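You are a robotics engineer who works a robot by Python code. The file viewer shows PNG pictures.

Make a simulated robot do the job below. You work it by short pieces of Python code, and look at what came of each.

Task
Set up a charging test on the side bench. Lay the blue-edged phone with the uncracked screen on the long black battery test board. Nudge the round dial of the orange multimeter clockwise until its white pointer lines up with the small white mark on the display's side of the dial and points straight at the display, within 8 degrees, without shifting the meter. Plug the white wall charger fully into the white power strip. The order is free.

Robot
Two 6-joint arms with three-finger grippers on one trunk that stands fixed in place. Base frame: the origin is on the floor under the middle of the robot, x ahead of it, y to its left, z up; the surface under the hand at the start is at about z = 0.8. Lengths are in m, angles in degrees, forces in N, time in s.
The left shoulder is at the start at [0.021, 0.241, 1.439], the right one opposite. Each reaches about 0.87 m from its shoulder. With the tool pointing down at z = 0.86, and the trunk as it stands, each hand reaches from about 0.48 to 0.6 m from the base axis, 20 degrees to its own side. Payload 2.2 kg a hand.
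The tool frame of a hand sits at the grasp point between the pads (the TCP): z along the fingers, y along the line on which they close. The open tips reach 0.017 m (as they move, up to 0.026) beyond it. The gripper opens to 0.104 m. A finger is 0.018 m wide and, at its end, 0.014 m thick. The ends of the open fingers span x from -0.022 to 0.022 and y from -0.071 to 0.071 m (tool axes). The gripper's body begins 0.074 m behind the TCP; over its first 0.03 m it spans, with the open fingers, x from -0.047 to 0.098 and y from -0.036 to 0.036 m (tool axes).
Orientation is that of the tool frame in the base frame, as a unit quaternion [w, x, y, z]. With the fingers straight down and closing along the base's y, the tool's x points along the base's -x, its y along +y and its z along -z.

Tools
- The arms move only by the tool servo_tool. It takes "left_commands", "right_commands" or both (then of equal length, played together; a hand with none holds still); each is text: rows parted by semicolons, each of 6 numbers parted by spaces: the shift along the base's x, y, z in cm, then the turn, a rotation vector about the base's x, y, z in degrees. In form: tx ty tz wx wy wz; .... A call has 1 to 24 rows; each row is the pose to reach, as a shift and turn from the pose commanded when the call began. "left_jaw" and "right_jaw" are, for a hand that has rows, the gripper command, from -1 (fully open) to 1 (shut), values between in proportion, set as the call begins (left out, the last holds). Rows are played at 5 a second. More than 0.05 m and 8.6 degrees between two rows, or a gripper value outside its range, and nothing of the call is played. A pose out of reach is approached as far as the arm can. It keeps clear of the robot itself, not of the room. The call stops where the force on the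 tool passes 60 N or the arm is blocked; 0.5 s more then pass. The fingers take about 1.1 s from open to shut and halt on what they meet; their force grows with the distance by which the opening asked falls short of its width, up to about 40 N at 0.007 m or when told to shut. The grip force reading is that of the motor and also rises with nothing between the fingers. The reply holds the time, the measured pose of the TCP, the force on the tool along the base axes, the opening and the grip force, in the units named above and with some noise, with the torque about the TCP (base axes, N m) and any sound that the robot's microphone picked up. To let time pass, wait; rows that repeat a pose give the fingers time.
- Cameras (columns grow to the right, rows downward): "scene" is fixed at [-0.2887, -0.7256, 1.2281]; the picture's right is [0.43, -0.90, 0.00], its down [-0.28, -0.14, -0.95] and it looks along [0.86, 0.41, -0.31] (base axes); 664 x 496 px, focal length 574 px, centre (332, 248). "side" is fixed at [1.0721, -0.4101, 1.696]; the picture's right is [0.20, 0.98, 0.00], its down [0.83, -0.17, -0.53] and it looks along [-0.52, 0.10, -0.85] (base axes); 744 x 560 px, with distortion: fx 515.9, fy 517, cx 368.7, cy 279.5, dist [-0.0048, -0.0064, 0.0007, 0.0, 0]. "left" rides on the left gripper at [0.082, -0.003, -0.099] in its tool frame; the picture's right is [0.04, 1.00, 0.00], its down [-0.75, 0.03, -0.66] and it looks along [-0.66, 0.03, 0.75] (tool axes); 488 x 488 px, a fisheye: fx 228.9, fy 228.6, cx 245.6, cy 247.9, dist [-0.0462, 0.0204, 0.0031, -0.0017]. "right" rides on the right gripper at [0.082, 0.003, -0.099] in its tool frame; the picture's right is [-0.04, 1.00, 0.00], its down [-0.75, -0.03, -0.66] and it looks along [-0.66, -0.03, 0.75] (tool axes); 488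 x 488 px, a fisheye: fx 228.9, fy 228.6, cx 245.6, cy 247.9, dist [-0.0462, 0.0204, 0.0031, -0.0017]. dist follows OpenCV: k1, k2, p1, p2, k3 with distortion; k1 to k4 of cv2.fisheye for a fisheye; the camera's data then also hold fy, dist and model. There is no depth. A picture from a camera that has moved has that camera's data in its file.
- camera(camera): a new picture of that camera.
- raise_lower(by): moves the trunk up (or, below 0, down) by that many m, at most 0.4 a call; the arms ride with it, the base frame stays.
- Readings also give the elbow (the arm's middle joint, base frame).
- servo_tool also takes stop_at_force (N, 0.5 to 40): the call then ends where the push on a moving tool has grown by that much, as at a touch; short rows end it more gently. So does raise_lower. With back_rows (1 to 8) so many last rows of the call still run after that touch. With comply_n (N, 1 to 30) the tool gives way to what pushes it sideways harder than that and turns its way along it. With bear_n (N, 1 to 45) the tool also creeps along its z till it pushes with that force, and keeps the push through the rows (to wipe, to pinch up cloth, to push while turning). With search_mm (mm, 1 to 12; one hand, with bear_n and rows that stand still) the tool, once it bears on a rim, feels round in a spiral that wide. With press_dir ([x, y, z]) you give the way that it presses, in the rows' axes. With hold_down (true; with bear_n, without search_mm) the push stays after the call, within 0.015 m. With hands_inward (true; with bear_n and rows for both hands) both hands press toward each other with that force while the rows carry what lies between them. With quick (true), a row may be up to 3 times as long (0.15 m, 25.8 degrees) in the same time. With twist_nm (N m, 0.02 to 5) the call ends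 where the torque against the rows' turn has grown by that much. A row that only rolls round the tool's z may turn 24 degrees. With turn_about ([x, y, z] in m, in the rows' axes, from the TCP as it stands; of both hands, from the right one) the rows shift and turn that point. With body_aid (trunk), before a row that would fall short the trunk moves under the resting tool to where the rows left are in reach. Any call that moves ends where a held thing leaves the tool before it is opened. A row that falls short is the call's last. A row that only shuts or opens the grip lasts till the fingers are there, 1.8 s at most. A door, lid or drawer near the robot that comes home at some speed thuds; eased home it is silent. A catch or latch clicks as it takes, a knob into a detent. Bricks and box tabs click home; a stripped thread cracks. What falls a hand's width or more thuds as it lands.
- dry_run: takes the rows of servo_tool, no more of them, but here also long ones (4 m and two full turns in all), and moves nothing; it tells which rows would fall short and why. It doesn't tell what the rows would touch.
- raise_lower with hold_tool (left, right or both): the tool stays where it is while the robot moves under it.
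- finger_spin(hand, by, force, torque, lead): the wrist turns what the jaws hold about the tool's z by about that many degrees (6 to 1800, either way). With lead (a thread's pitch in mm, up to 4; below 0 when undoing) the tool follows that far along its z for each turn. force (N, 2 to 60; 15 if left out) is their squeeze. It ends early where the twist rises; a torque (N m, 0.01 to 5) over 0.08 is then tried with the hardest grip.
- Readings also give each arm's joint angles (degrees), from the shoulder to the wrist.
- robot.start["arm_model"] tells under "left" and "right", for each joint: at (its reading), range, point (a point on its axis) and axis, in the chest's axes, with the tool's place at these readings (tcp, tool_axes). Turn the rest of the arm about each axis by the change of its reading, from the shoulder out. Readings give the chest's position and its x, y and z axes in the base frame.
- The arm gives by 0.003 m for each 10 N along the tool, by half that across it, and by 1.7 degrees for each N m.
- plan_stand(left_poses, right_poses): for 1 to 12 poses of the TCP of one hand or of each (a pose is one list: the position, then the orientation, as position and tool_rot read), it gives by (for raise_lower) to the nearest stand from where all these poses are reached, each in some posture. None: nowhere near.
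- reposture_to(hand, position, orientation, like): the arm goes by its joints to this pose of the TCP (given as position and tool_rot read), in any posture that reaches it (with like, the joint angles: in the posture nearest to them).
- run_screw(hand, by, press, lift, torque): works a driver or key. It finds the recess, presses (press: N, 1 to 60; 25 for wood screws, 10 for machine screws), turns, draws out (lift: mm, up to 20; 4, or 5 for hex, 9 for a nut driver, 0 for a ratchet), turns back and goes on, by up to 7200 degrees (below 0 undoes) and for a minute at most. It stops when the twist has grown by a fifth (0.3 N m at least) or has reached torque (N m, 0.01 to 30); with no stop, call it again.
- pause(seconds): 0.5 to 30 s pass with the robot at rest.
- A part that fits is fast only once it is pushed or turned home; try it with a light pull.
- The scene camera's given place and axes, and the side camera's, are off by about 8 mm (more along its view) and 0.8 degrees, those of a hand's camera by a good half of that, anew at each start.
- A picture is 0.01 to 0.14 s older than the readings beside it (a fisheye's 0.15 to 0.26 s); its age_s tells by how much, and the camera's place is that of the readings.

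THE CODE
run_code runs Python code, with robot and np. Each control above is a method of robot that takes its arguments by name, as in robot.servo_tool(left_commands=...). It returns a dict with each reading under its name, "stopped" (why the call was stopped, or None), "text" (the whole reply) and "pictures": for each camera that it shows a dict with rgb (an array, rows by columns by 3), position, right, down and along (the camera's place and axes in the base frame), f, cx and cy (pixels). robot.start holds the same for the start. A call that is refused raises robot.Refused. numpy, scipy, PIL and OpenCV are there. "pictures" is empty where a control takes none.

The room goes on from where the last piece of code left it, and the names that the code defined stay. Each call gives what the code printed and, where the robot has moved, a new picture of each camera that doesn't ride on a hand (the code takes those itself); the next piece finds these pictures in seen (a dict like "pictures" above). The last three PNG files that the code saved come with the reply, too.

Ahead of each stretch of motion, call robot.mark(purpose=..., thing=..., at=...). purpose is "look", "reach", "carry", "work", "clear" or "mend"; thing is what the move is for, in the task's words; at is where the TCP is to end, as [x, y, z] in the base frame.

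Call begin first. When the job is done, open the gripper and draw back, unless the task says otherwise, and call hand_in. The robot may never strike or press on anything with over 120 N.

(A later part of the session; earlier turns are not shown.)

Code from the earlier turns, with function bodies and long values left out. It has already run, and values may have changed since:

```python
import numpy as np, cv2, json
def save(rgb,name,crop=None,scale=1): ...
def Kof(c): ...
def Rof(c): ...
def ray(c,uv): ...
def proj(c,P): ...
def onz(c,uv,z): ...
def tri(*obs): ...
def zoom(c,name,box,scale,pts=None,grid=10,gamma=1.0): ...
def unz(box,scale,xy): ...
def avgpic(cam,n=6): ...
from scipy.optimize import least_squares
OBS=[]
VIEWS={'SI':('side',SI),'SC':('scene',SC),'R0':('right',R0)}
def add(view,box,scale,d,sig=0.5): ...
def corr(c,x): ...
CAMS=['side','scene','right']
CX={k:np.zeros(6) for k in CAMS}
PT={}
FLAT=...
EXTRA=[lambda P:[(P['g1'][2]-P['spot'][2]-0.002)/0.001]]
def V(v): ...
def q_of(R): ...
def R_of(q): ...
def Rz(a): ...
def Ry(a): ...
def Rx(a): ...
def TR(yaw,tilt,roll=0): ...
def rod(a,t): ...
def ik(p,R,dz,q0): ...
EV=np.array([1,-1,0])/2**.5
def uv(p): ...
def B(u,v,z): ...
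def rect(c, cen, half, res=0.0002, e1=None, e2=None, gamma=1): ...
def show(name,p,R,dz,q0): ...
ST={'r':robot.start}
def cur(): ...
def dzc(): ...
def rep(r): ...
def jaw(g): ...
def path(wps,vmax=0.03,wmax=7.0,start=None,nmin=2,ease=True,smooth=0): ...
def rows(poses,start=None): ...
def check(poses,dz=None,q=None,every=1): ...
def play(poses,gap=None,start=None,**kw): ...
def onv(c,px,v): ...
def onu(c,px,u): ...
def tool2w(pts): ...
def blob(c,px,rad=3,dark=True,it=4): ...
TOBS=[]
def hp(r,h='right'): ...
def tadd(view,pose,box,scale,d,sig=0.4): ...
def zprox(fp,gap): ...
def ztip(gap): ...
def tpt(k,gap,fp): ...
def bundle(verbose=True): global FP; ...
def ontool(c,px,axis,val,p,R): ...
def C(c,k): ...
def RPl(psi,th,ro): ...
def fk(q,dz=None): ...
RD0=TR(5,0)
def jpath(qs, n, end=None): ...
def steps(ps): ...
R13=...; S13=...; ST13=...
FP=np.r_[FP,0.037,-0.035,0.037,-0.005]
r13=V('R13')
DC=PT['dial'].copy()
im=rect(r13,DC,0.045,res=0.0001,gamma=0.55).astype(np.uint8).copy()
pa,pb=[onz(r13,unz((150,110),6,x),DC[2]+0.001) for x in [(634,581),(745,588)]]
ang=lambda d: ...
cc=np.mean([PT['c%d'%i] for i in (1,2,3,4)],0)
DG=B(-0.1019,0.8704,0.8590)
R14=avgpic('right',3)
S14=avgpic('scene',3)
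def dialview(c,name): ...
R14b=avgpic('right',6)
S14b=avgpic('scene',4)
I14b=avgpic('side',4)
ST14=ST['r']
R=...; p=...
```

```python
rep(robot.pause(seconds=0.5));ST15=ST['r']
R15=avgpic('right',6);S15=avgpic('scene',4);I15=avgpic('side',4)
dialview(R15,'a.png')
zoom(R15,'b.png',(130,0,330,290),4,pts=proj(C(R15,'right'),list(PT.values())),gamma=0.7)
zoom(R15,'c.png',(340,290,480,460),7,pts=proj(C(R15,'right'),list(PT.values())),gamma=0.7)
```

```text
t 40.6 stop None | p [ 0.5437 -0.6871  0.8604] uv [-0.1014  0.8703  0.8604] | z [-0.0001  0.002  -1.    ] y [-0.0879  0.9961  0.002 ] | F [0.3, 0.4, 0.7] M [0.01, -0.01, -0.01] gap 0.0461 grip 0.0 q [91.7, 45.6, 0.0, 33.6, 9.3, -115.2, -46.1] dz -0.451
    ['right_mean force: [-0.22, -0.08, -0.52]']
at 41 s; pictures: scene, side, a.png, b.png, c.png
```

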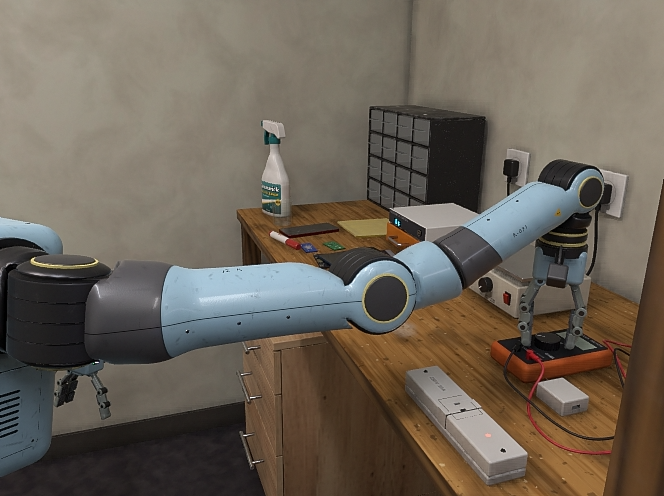

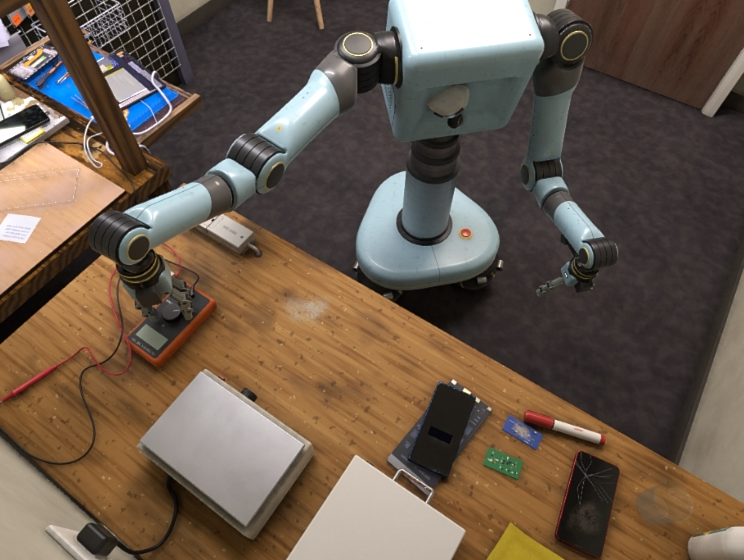

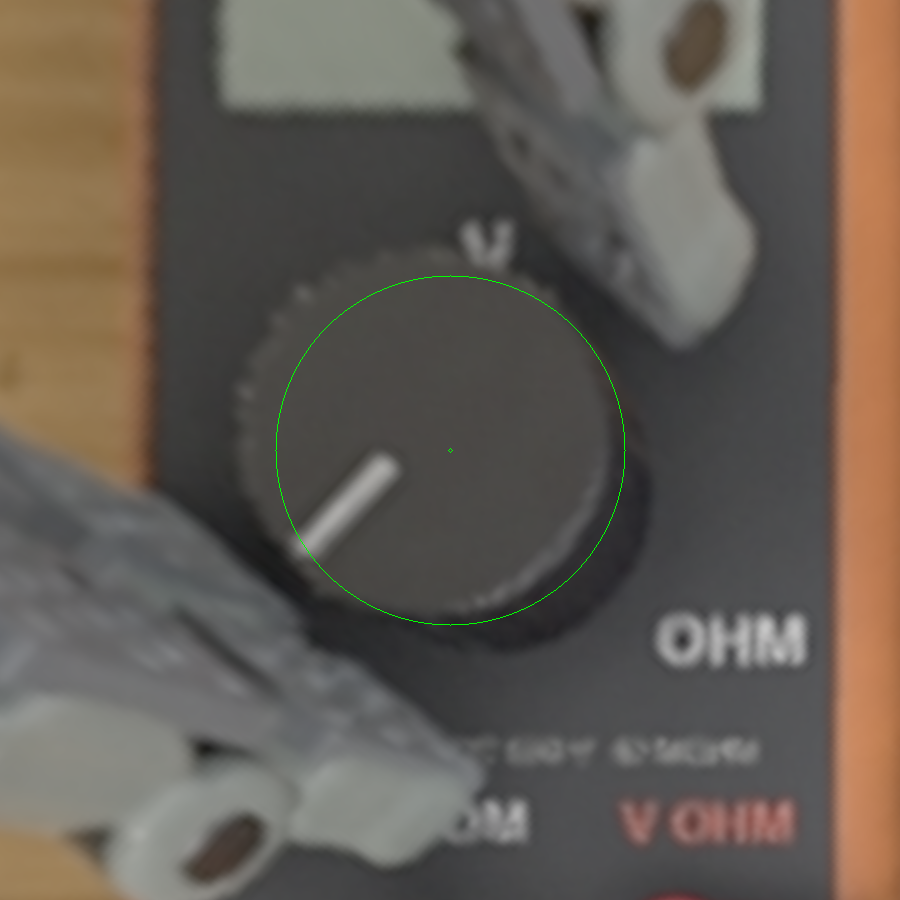

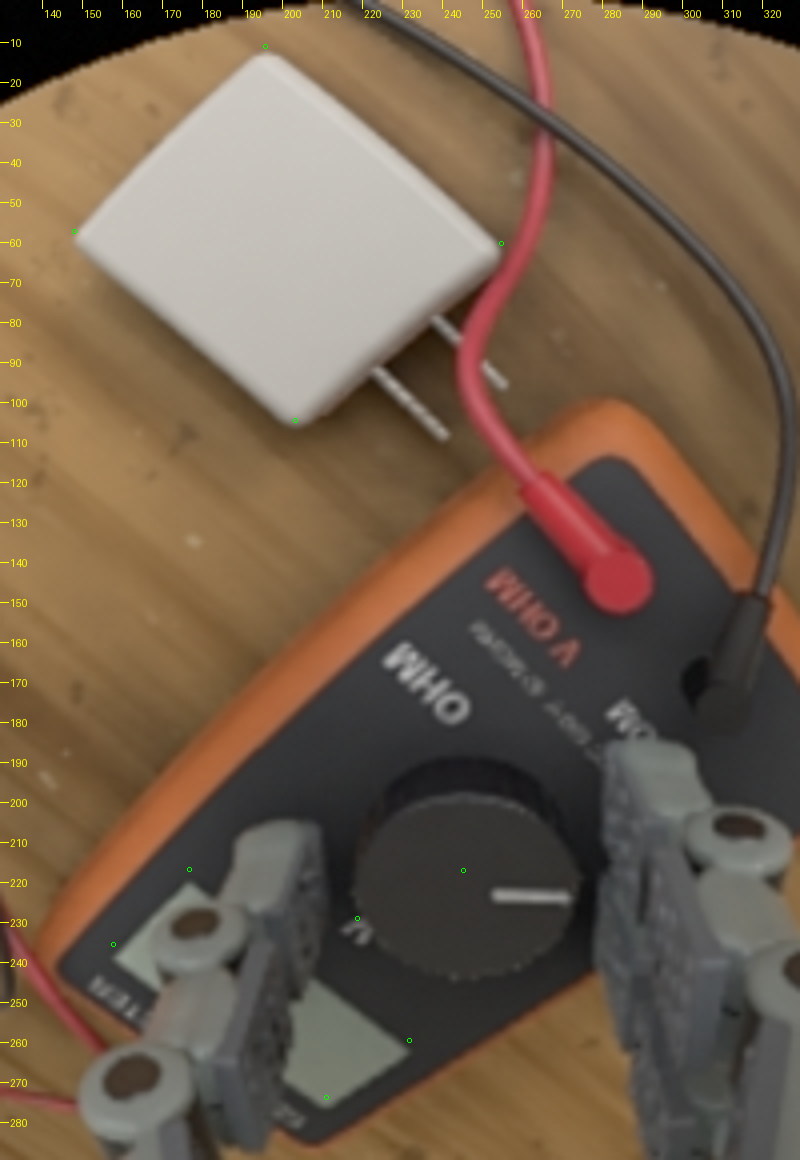

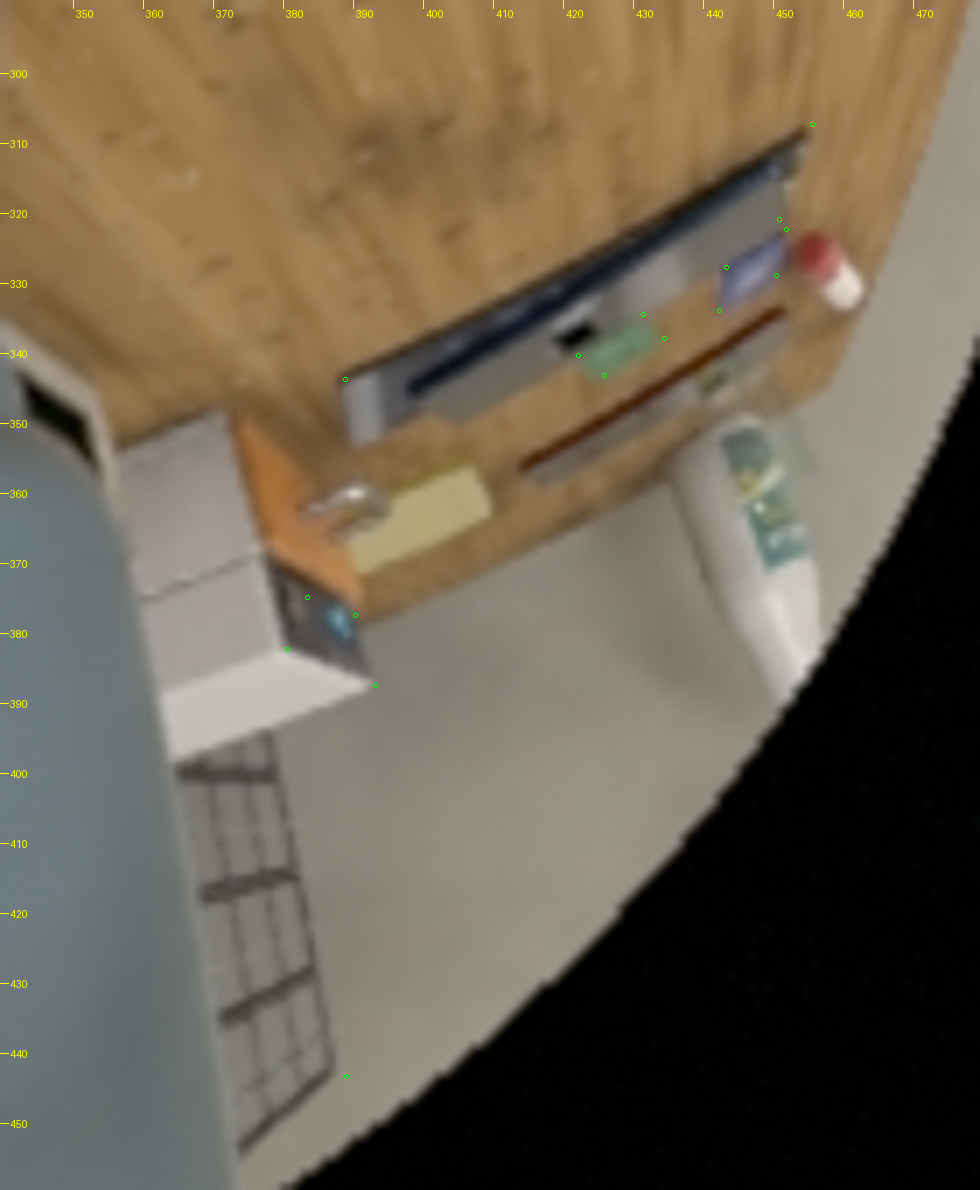

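```python
VIEWS['R15']=('right',R15)
add('R15',(130,0),4,dict(d1=(190,882),d4=(113,957),d2=(409,1051),d3=(326,1108),mark=(356,933)),0.5)
add('R15',(130,0),4,dict(c1=(267,47),c2=(70,239),c3=(297,432),c4=(505,253)),1.2)
add('R15',(340,290),7,dict(uv1=(282,648),uv2=(374,686),uvd=(338,622),cab3=(334,1073),cab1=(237,1153)),0.7)
STALE=['R1','R2','R13']
NU={}
def bundle(verbose=True):
    global FP
    from collections import Counter
    cnt=Counter(o[1] for o in OBS)
    names=sorted(k for k in cnt if cnt[k]>1)
    x0=np.concatenate([CX[k] for k in CAMS]+[NU.get(v,np.zeros(6)) for v in STALE]+[FP]+[PT[n] if n in PT else tri(*[(V(v),uv_) for v,k,uv_,s in OBS if k==n])[0] for n in names])
    nf=len(FP);nc=6*(len(CAMS)+len(STALE))+nf
    byv={v:[o for o in OBS if o[0]==v and o[1] in names] for v in VIEWS}
    def res(x,det=False):
        cx={k:x[6*i:6*i+6] for i,k in enumerate(CAMS+STALE)};fp=x[nc-nf:nc]
        P={n:x[nc+3*i:nc+3*i+3] for i,n in enumerate(names)}
        r=[];D={}
        for v,os in byv.items():
            ts=[o for o in TOBS if o[0]==v]
            if not os+ts: continue
            c=corr(VIEWS[v][1],cx[VIEWS[v][0]]);c2=corr(c,cx[v]) if v in STALE else c
            pr=([proj(c2,[P[o[1]] for o in os])] if os else [])+([proj(c,[o[4][0]+o[4][1]@tpt(o[1],o[4][2],fp) for o in ts])] if ts else [])
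            e=np.vstack(pr)-np.array([o[2] for o in os+ts])
            if det:
                D[v]={o[1]:np.round(ee,1).tolist() for o,ee in zip(os+ts,e) if np.linalg.norm(ee)>1}
                D[v]['rms']=round(float(np.sqrt((e**2).mean())),2)
            r+=list((e/np.array([o[3] for o in os+ts])[:,None]).ravel())
        for k in CAMS:
            s=0.6 if k in('right','left') else 1
            r+=list(cx[k][:3]/(np.array([.004,.004,.008])*s))+list(cx[k][3:]/(np.radians(.5)*s))
        for k in STALE: r+=list(cx[k][:3]/0.002)+list(cx[k][3:]/np.radians(.5))
        for g in FLAT:
            z=np.array([P[n][2] for n in g if n in P]); r+=list((z-z.mean())/0.0005)
        for f in EXTRA: r+=f(P)
        return D if det else np.array(r)
    s=least_squares(res,x0,loss='soft_l1',f_scale=2,x_scale=0.001,max_nfev=15)
    for i,k in enumerate(CAMS+STALE): (CX if k in CAMS else NU)[k]=s.x[6*i:6*i+6]
    FP=s.x[nc-nf:nc]
    for i,n in enumerate(names): PT[n]=s.x[nc+3*i:nc+3*i+3]
    if verbose:
        for k,x in list(CX.items())+list(NU.items()): print(k,x[:3]*1000,np.degrees(x[3:]))
        print(res(s.x,True));print('FP',FP)
OBS[:]=[o for o in OBS if not(o[0]=='R13' and o[1]=='dial')]
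bundle()
for n in ['dial','mark','d1','d2','d3','d4','spot','slot1','slot2','c1','c2','c3','c4']: print(n,uv(PT[n]))
dialview(R15,'a.png')
```

```text
side [-6.0741 -1.2303  1.6208] [-0.003   0.1546 -0.0215]
scene [-1.4695 -4.2927 -6.504 ] [ 0.2054  0.2639 -0.5316]
right [ 0.4881  4.1758 -6.5252] [-0.1023 -0.0289 -0.0608]
R1 [-0.5795  0.8026 -0.3488] [ 0.1015 -0.0413  0.0538]
R2 [-0.7225  1.3606  0.8764] [ 0.3669  0.4073 -0.1753]
R13 [ 0.1242  1.3159 -0.1971] [-0.2954  0.0884  0.0213]
{'SI': {'rms': 0.25}, 'SC': {'u2': [-1.2, 0.6], 'cab1': [-1.4, 1.2], 'rms': 0.36}, 'R0': {'rms': 0.35}, 'R1': {'rms': 0.22}, 'R2': {'rms': 0.35}, 'SC2': {'rms': 0.44}, 'SI2': {'rms': 0.26}, 'R13': {'c3': [0.3, -1.0], 'tdP': [0.5, 1.1], 'rms': 0.46}, 'S13': {'rms': 0.23}, 'R15': {'cab1': [-6.5, 7.0], 'rms': 1.84}}
FP [ 0.0101  0.0235  0.0221 -0.08    0.0534 -0.0444  0.063  -0.0158  0.0496 -0.04    0.055  -0.01    0.0399 -0.035   0.0392 -0.005 ]
dial [-0.0997  0.8715  0.8432]
mark [-0.0997  0.8991  0.8305]
d1 [-0.1293  0.9135  0.8307]
d2 [-0.0707  0.9136  0.8307]
d3 [-0.0707  0.94    0.8309]
d4 [-0.1298  0.9398  0.8309]
spot [-0.2528  0.6081  0.8   ]
slot1 [-0.2075  0.6608  0.8316]
slot2 [-0.1931  0.6608  0.8314]
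c1 [-0.2217  0.7998  0.8217]
c2 [-0.2221  0.8413  0.8219]
c3 [-0.1711  0.842   0.8219]
c4 [-0.171   0.7997  0.8218]
at 41 s; pictures: a.png
```

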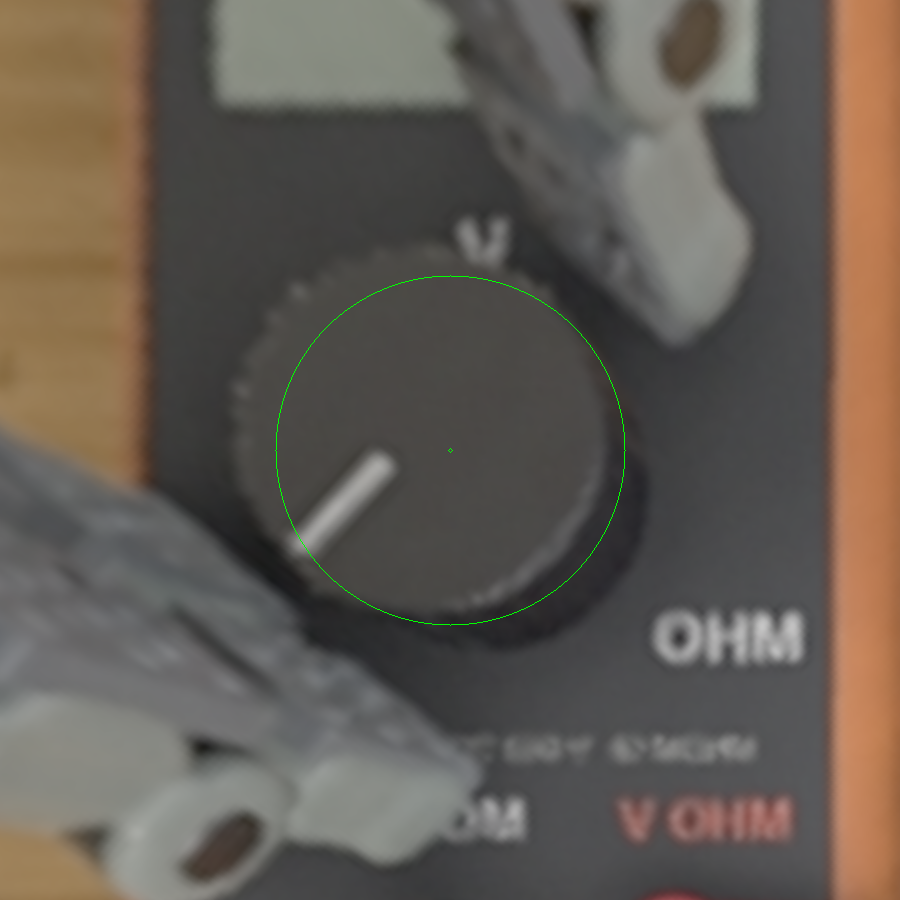

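```python
OBS[:]=[o for o in OBS if not(o[0]=='R15' and o[1]=='cab1')]
DG=B(-0.0997,0.8719,0.8604)
robot.mark(purpose='work',thing='round dial of the orange multimeter',at=DG.tolist())
p,R=cur()
play([(DG,R)],gap=0.041)
r=rep(robot.servo_tool(right_commands='0 0 0 0 0 0',right_jaw=jaw(0.033)))
def turn(angles,**kw): return rep(robot.servo_tool(right_commands='; '.join('0 0 0 0 0 %.2f'%a for a in angles),**kw))
if np.linalg.norm(r['right_contact_force'])<5: turn([-3,-8,-14,-20,-26,-30],twist_nm=0.2)
R16=avgpic('right',3);S16=avgpic('scene',3);I16=avgpic('side',3)
dialview(R16,'a.png')
zoom(I16,'b.png',(120,255,230,375),8,gamma=0.6,pts=proj(V('SI'),[PT['d%d'%i] for i in (1,2,3,4)]))
zoom(S16,'c.png',(480,270,630,400),7,gamma=0.6,pts=proj(V('SC'),[PT['d%d'%i] for i in (1,2,3,4)]))
```

```text
t 41.4 stop None | p [ 0.5446 -0.685   0.8612] uv [-0.0993  0.8695  0.8612] | z [-0.0001  0.002  -1.    ] y [-0.0879  0.9961  0.002 ] | F [-0.3, -0.1, -0.2] M [-0.01, 0.0, 0.02] gap 0.0413 grip 0.1 q [91.9, 45.4, 0.0, 33.4, 9.1, -115.1, -46.0] dz -0.450
    ["right joints allow a turn about the tool's z of: [210.0, -120.0]"]
t 42.3 stop None | p [ 0.5446 -0.6847  0.8614] uv [-0.0991  0.8692  0.8614] | z [ 0.0042 -0.0038 -1.    ] y [-0.0879  0.9961 -0.0042] | F [2.0, -1.1, 1.1] M [0.06, 0.02, -0.05] gap 0.0358 grip 15.9 q [90.9, 45.5, 0.0, 35.0, 9.9, -115.5, -45.5] dz -0.450
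    ['right_mean force: [0.5, -0.68, 0.08]', "right joints allow a turn about the tool's z of: [210.0, -120.0]"]
t 43.8 stop None | p [ 0.5443 -0.6854  0.8614] uv [-0.0998  0.8695  0.8614] | z [ 0.0011 -0.0043 -1.    ] y [ 0.4237  0.9058 -0.0035] | F [0.4, -1.9, 1.4] M [-0.01, 0.01, -0.02] gap 0.0358 grip 15.4 q [91.3, 45.4, 0.0, 34.4, 9.3, -115.3, -15.7] dz -0.450
    ["right joints allow a turn about the tool's z of: [180.0, -150.0]"]
at 44 s; pictures: scene, side, a.png, b.png, c.png
```

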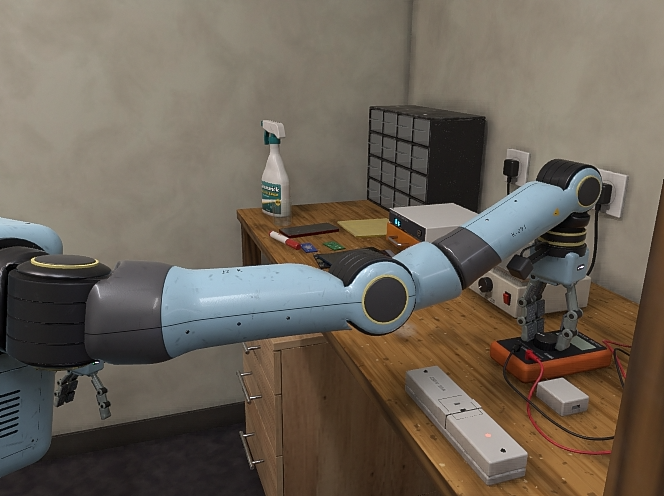

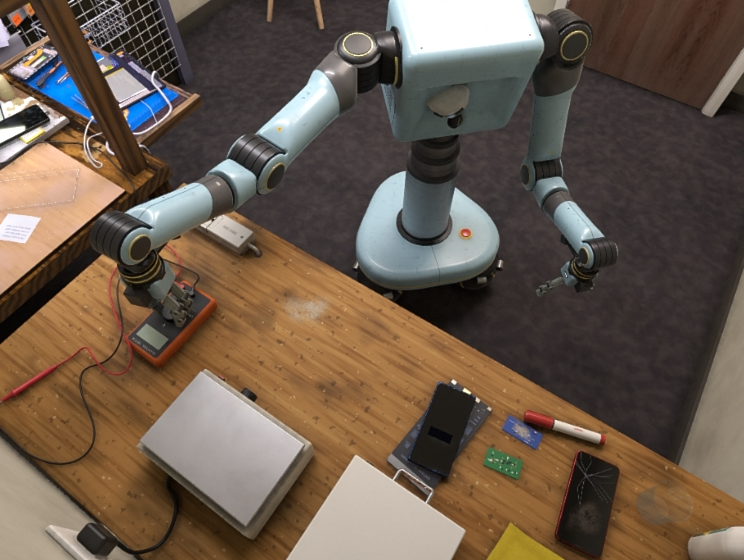

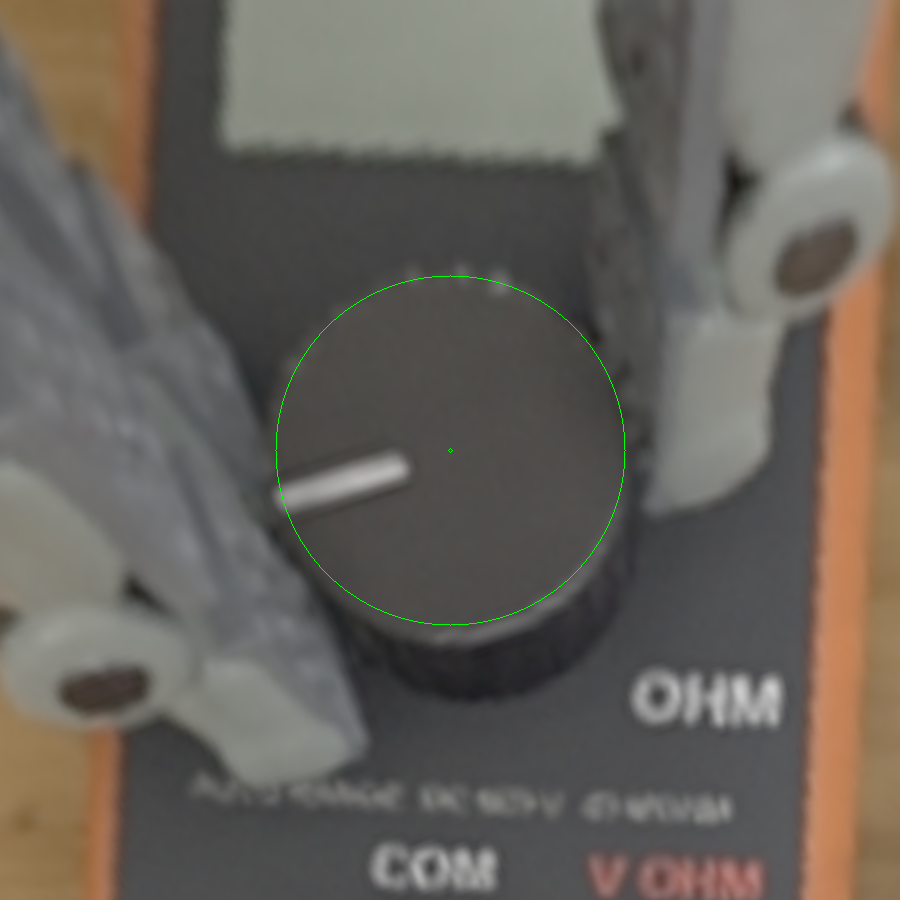

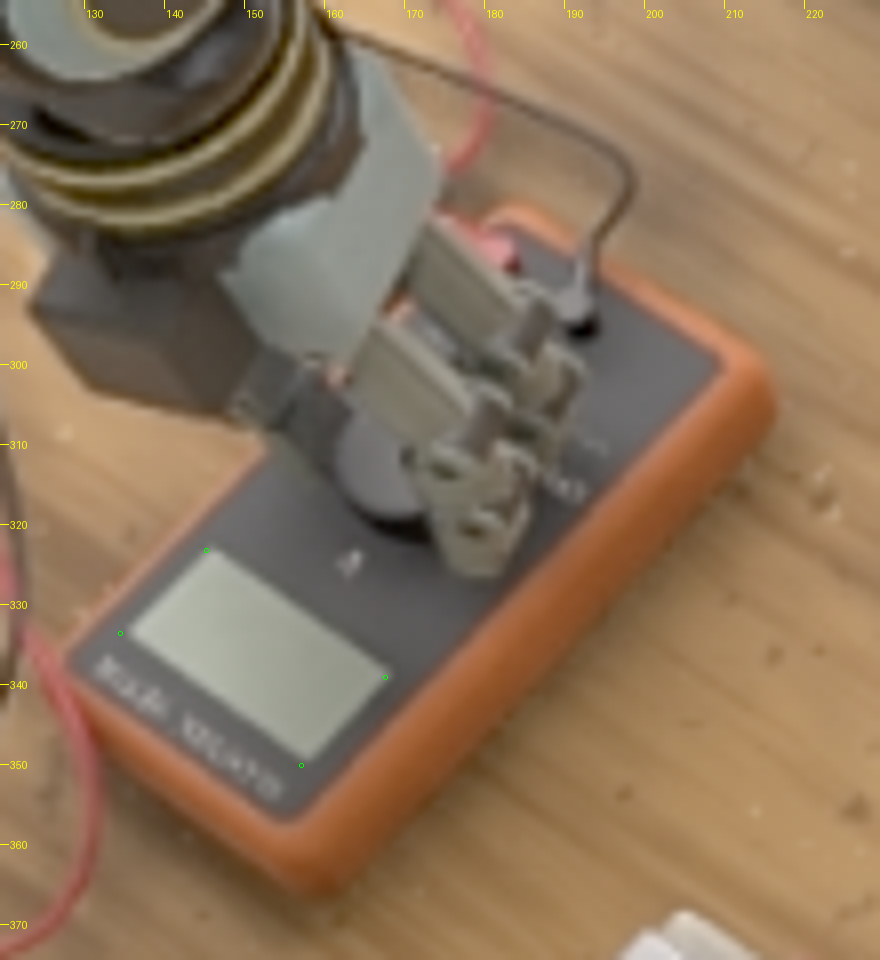

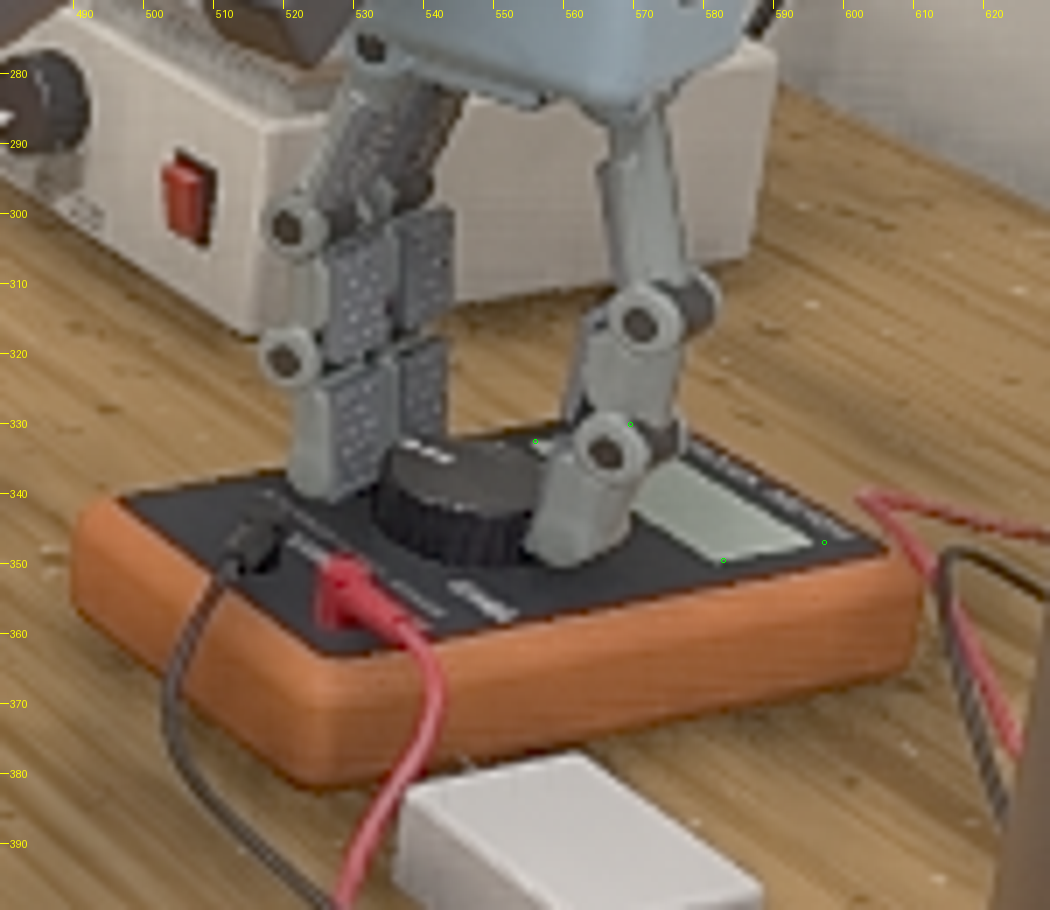

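```python
A=np.cumsum([3,6]+[8]*11+[5,2.2]);sh=0.08*EV
r=rep(robot.servo_tool(right_commands='; '.join('%.3f %.3f 0 0 0 %.2f'%(sh[0]*a/A[-1],sh[1]*a/A[-1],-a) for a in A),twist_nm=0.2))
R17=avgpic('right',4);S17=avgpic('scene',3);I17=avgpic('side',3)
dialview(R17,'a.png')
zoom(I17,'b.png',(120,255,230,375),8,gamma=0.6,pts=proj(V('SI'),[PT['d%d'%i] for i in (1,2,3,4)]))
zoom(S17,'c.png',(480,270,630,400),7,gamma=0.6,pts=proj(V('SC'),[PT['d%d'%i] for i in (1,2,3,4)]))
```

```text
t 47.2 stop None | p [ 0.5477 -0.6859  0.8614] uv [-0.0977  0.8723  0.8614] | z [-0.0017  0.0036 -1.    ] y [ 0.7735 -0.6338 -0.0036] | F [0.9, 1.3, 1.4] M [0.0, -0.07, 0.02] gap 0.0358 grip 15.0 q [93.1, 45.0, 0.0, 31.6, 8.0, -114.3, 87.9] dz -0.450
    ["right joints allow a turn about the tool's z of: [80.0, -260.0]"]
at 47 s; pictures: scene, side, a.png, b.png, c.png
```

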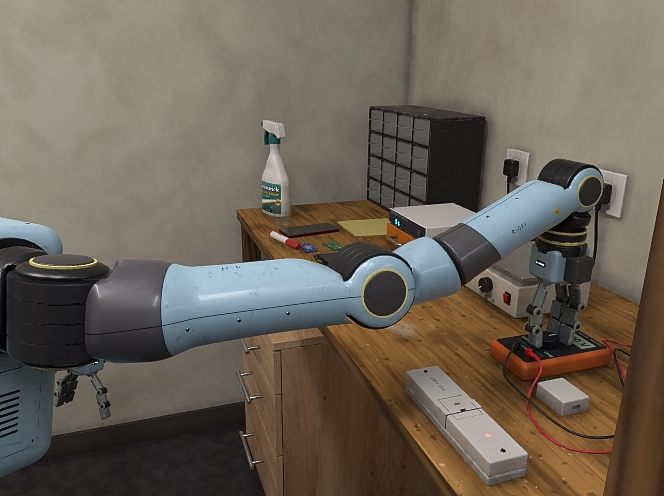

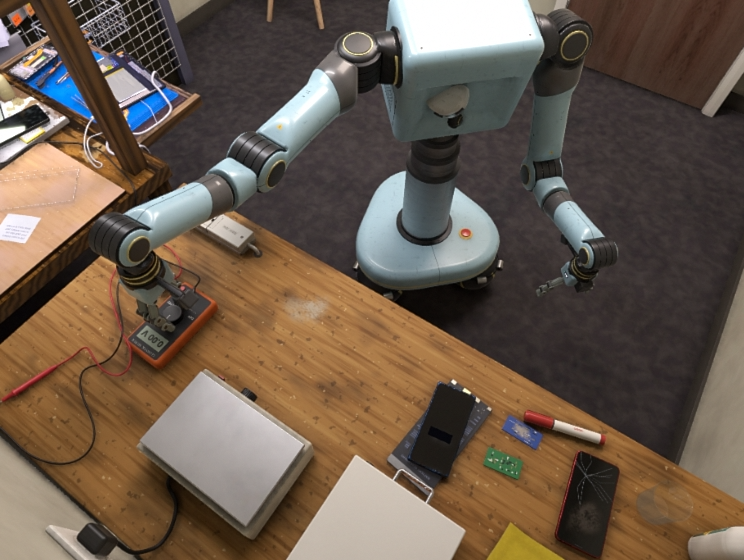

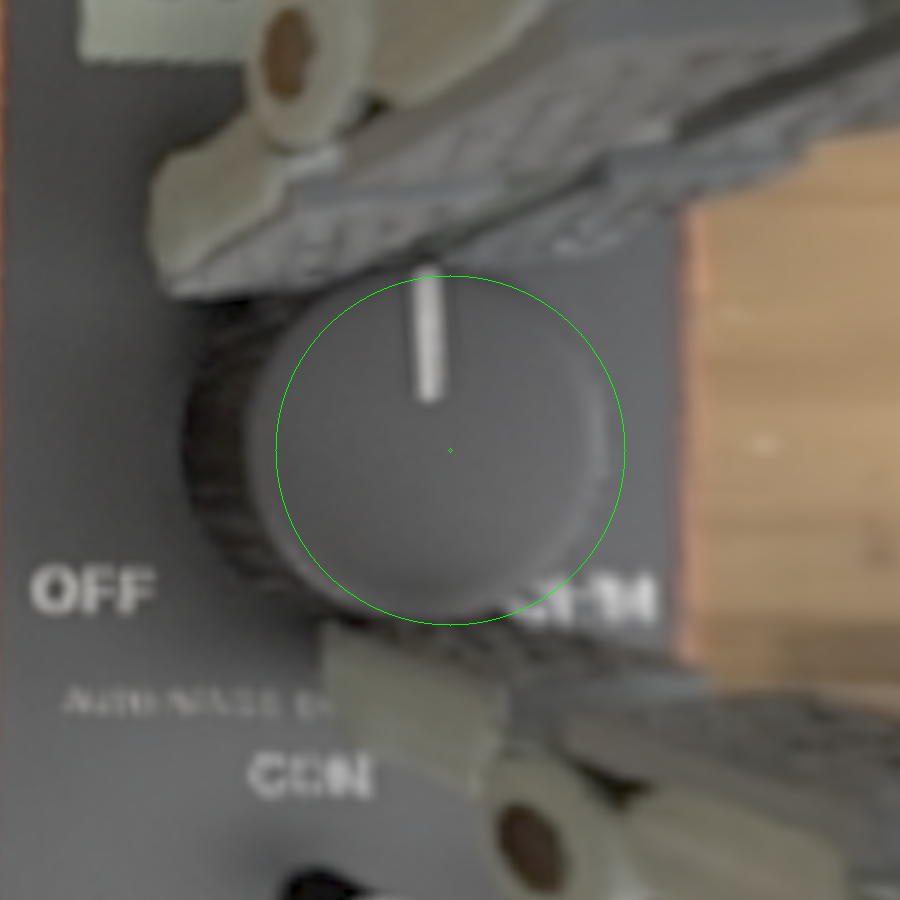

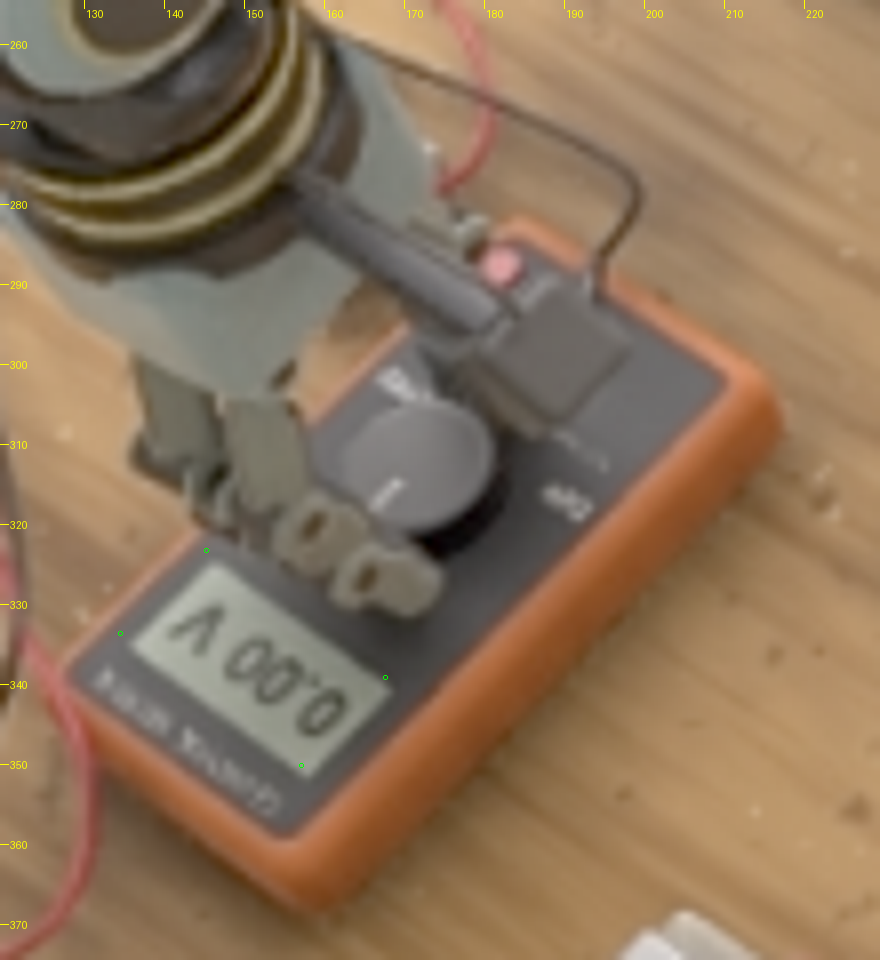

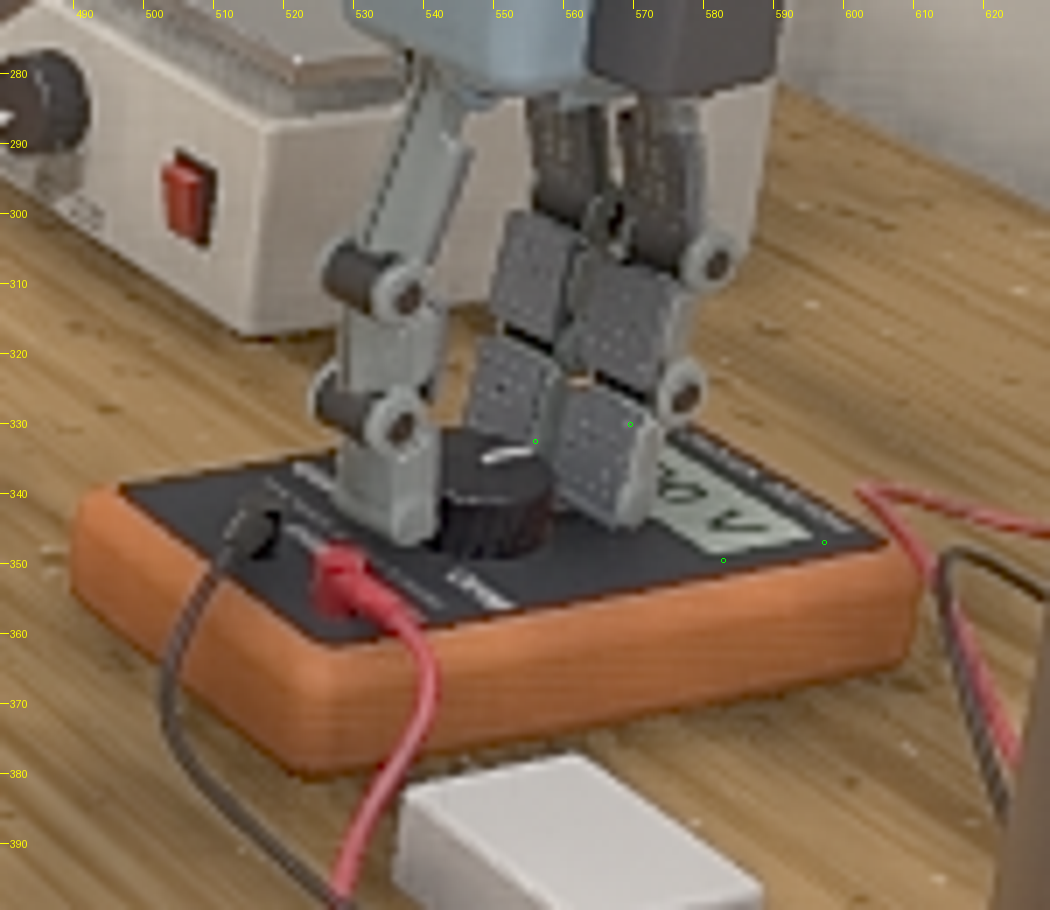

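```python
si=V('SI')
now=np.array([onz(si,unz((120,255),8,x),0.8308) for x in [(215,561),(393,691),(311,778),(132,645)]])
was=np.array([onz(si,unz((120,255),9,x),0.8308) for x in [(234,619),(434,763),(340,858),(139,713)]])
d=(now-was).mean(0);print(uv(d))
d=np.clip(-d*100*0.9,-0.35,0.35)
r=rep(robot.servo_tool(right_commands='; '.join('%.3f %.3f 0 0 0 %.2f'%(d[0]*a,d[1]*a,-1.5*a) for a in (0.35,0.7,1))))
robot.mark(purpose='clear',thing='round dial of the orange multimeter',at=(DG+[0,0,0.025]).tolist())
rep(robot.servo_tool(right_commands='0 0 0 0 0 0',right_jaw=jaw(0.052)))
R18=avgpic('right',4);S18=avgpic('scene',3);I18=avgpic('side',3)
dialview(R18,'a.png')
zoom(I18,'b.png',(120,255,230,375),8,gamma=0.6,pts=proj(V('SI'),[PT['d%d'%i] for i in (1,2,3,4)]))
zoom(R18,'c.png',(0,0,488,488),2,gamma=0.7,grid=50)
```

```text
[0.0038 0.0012 0.    ]
t 48.2 stop None | p [ 0.5448 -0.6866  0.8602] uv [-0.1003  0.8707  0.8602] | z [ 0.0001  0.0045 -1.    ] y [ 0.7609 -0.6489 -0.0028] | F [1.5, 0.5, 0.4] M [0.0, -0.01, -0.01] gap 0.0358 grip 14.7 q [92.3, 45.6, 0.0, 32.7, 8.9, -114.8, 89.2] dz -0.451
    ["right joints allow a turn about the tool's z of: [80.0, -260.0]"]
t 49.5 stop None | p [ 0.545  -0.6861  0.8601] uv [-0.0998  0.8705  0.8601] | z [ 0.0002  0.0045 -1.    ] y [ 0.7551 -0.6557 -0.0028] | F [-0.2, -0.6, -0.3] M [-0.02, 0.05, 0.01] gap 0.0516 grip 0.0 q [92.3, 45.5, 0.0, 32.8, 8.9, -114.9, 89.8] dz -0.451
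    ['right_mean force: [0.28, -0.02, 0.17]', "right joints allow a turn about the tool's z of: [80.0, -260.0]"]
at 49 s; pictures: scene, side, a.png, b.png, c.png
```

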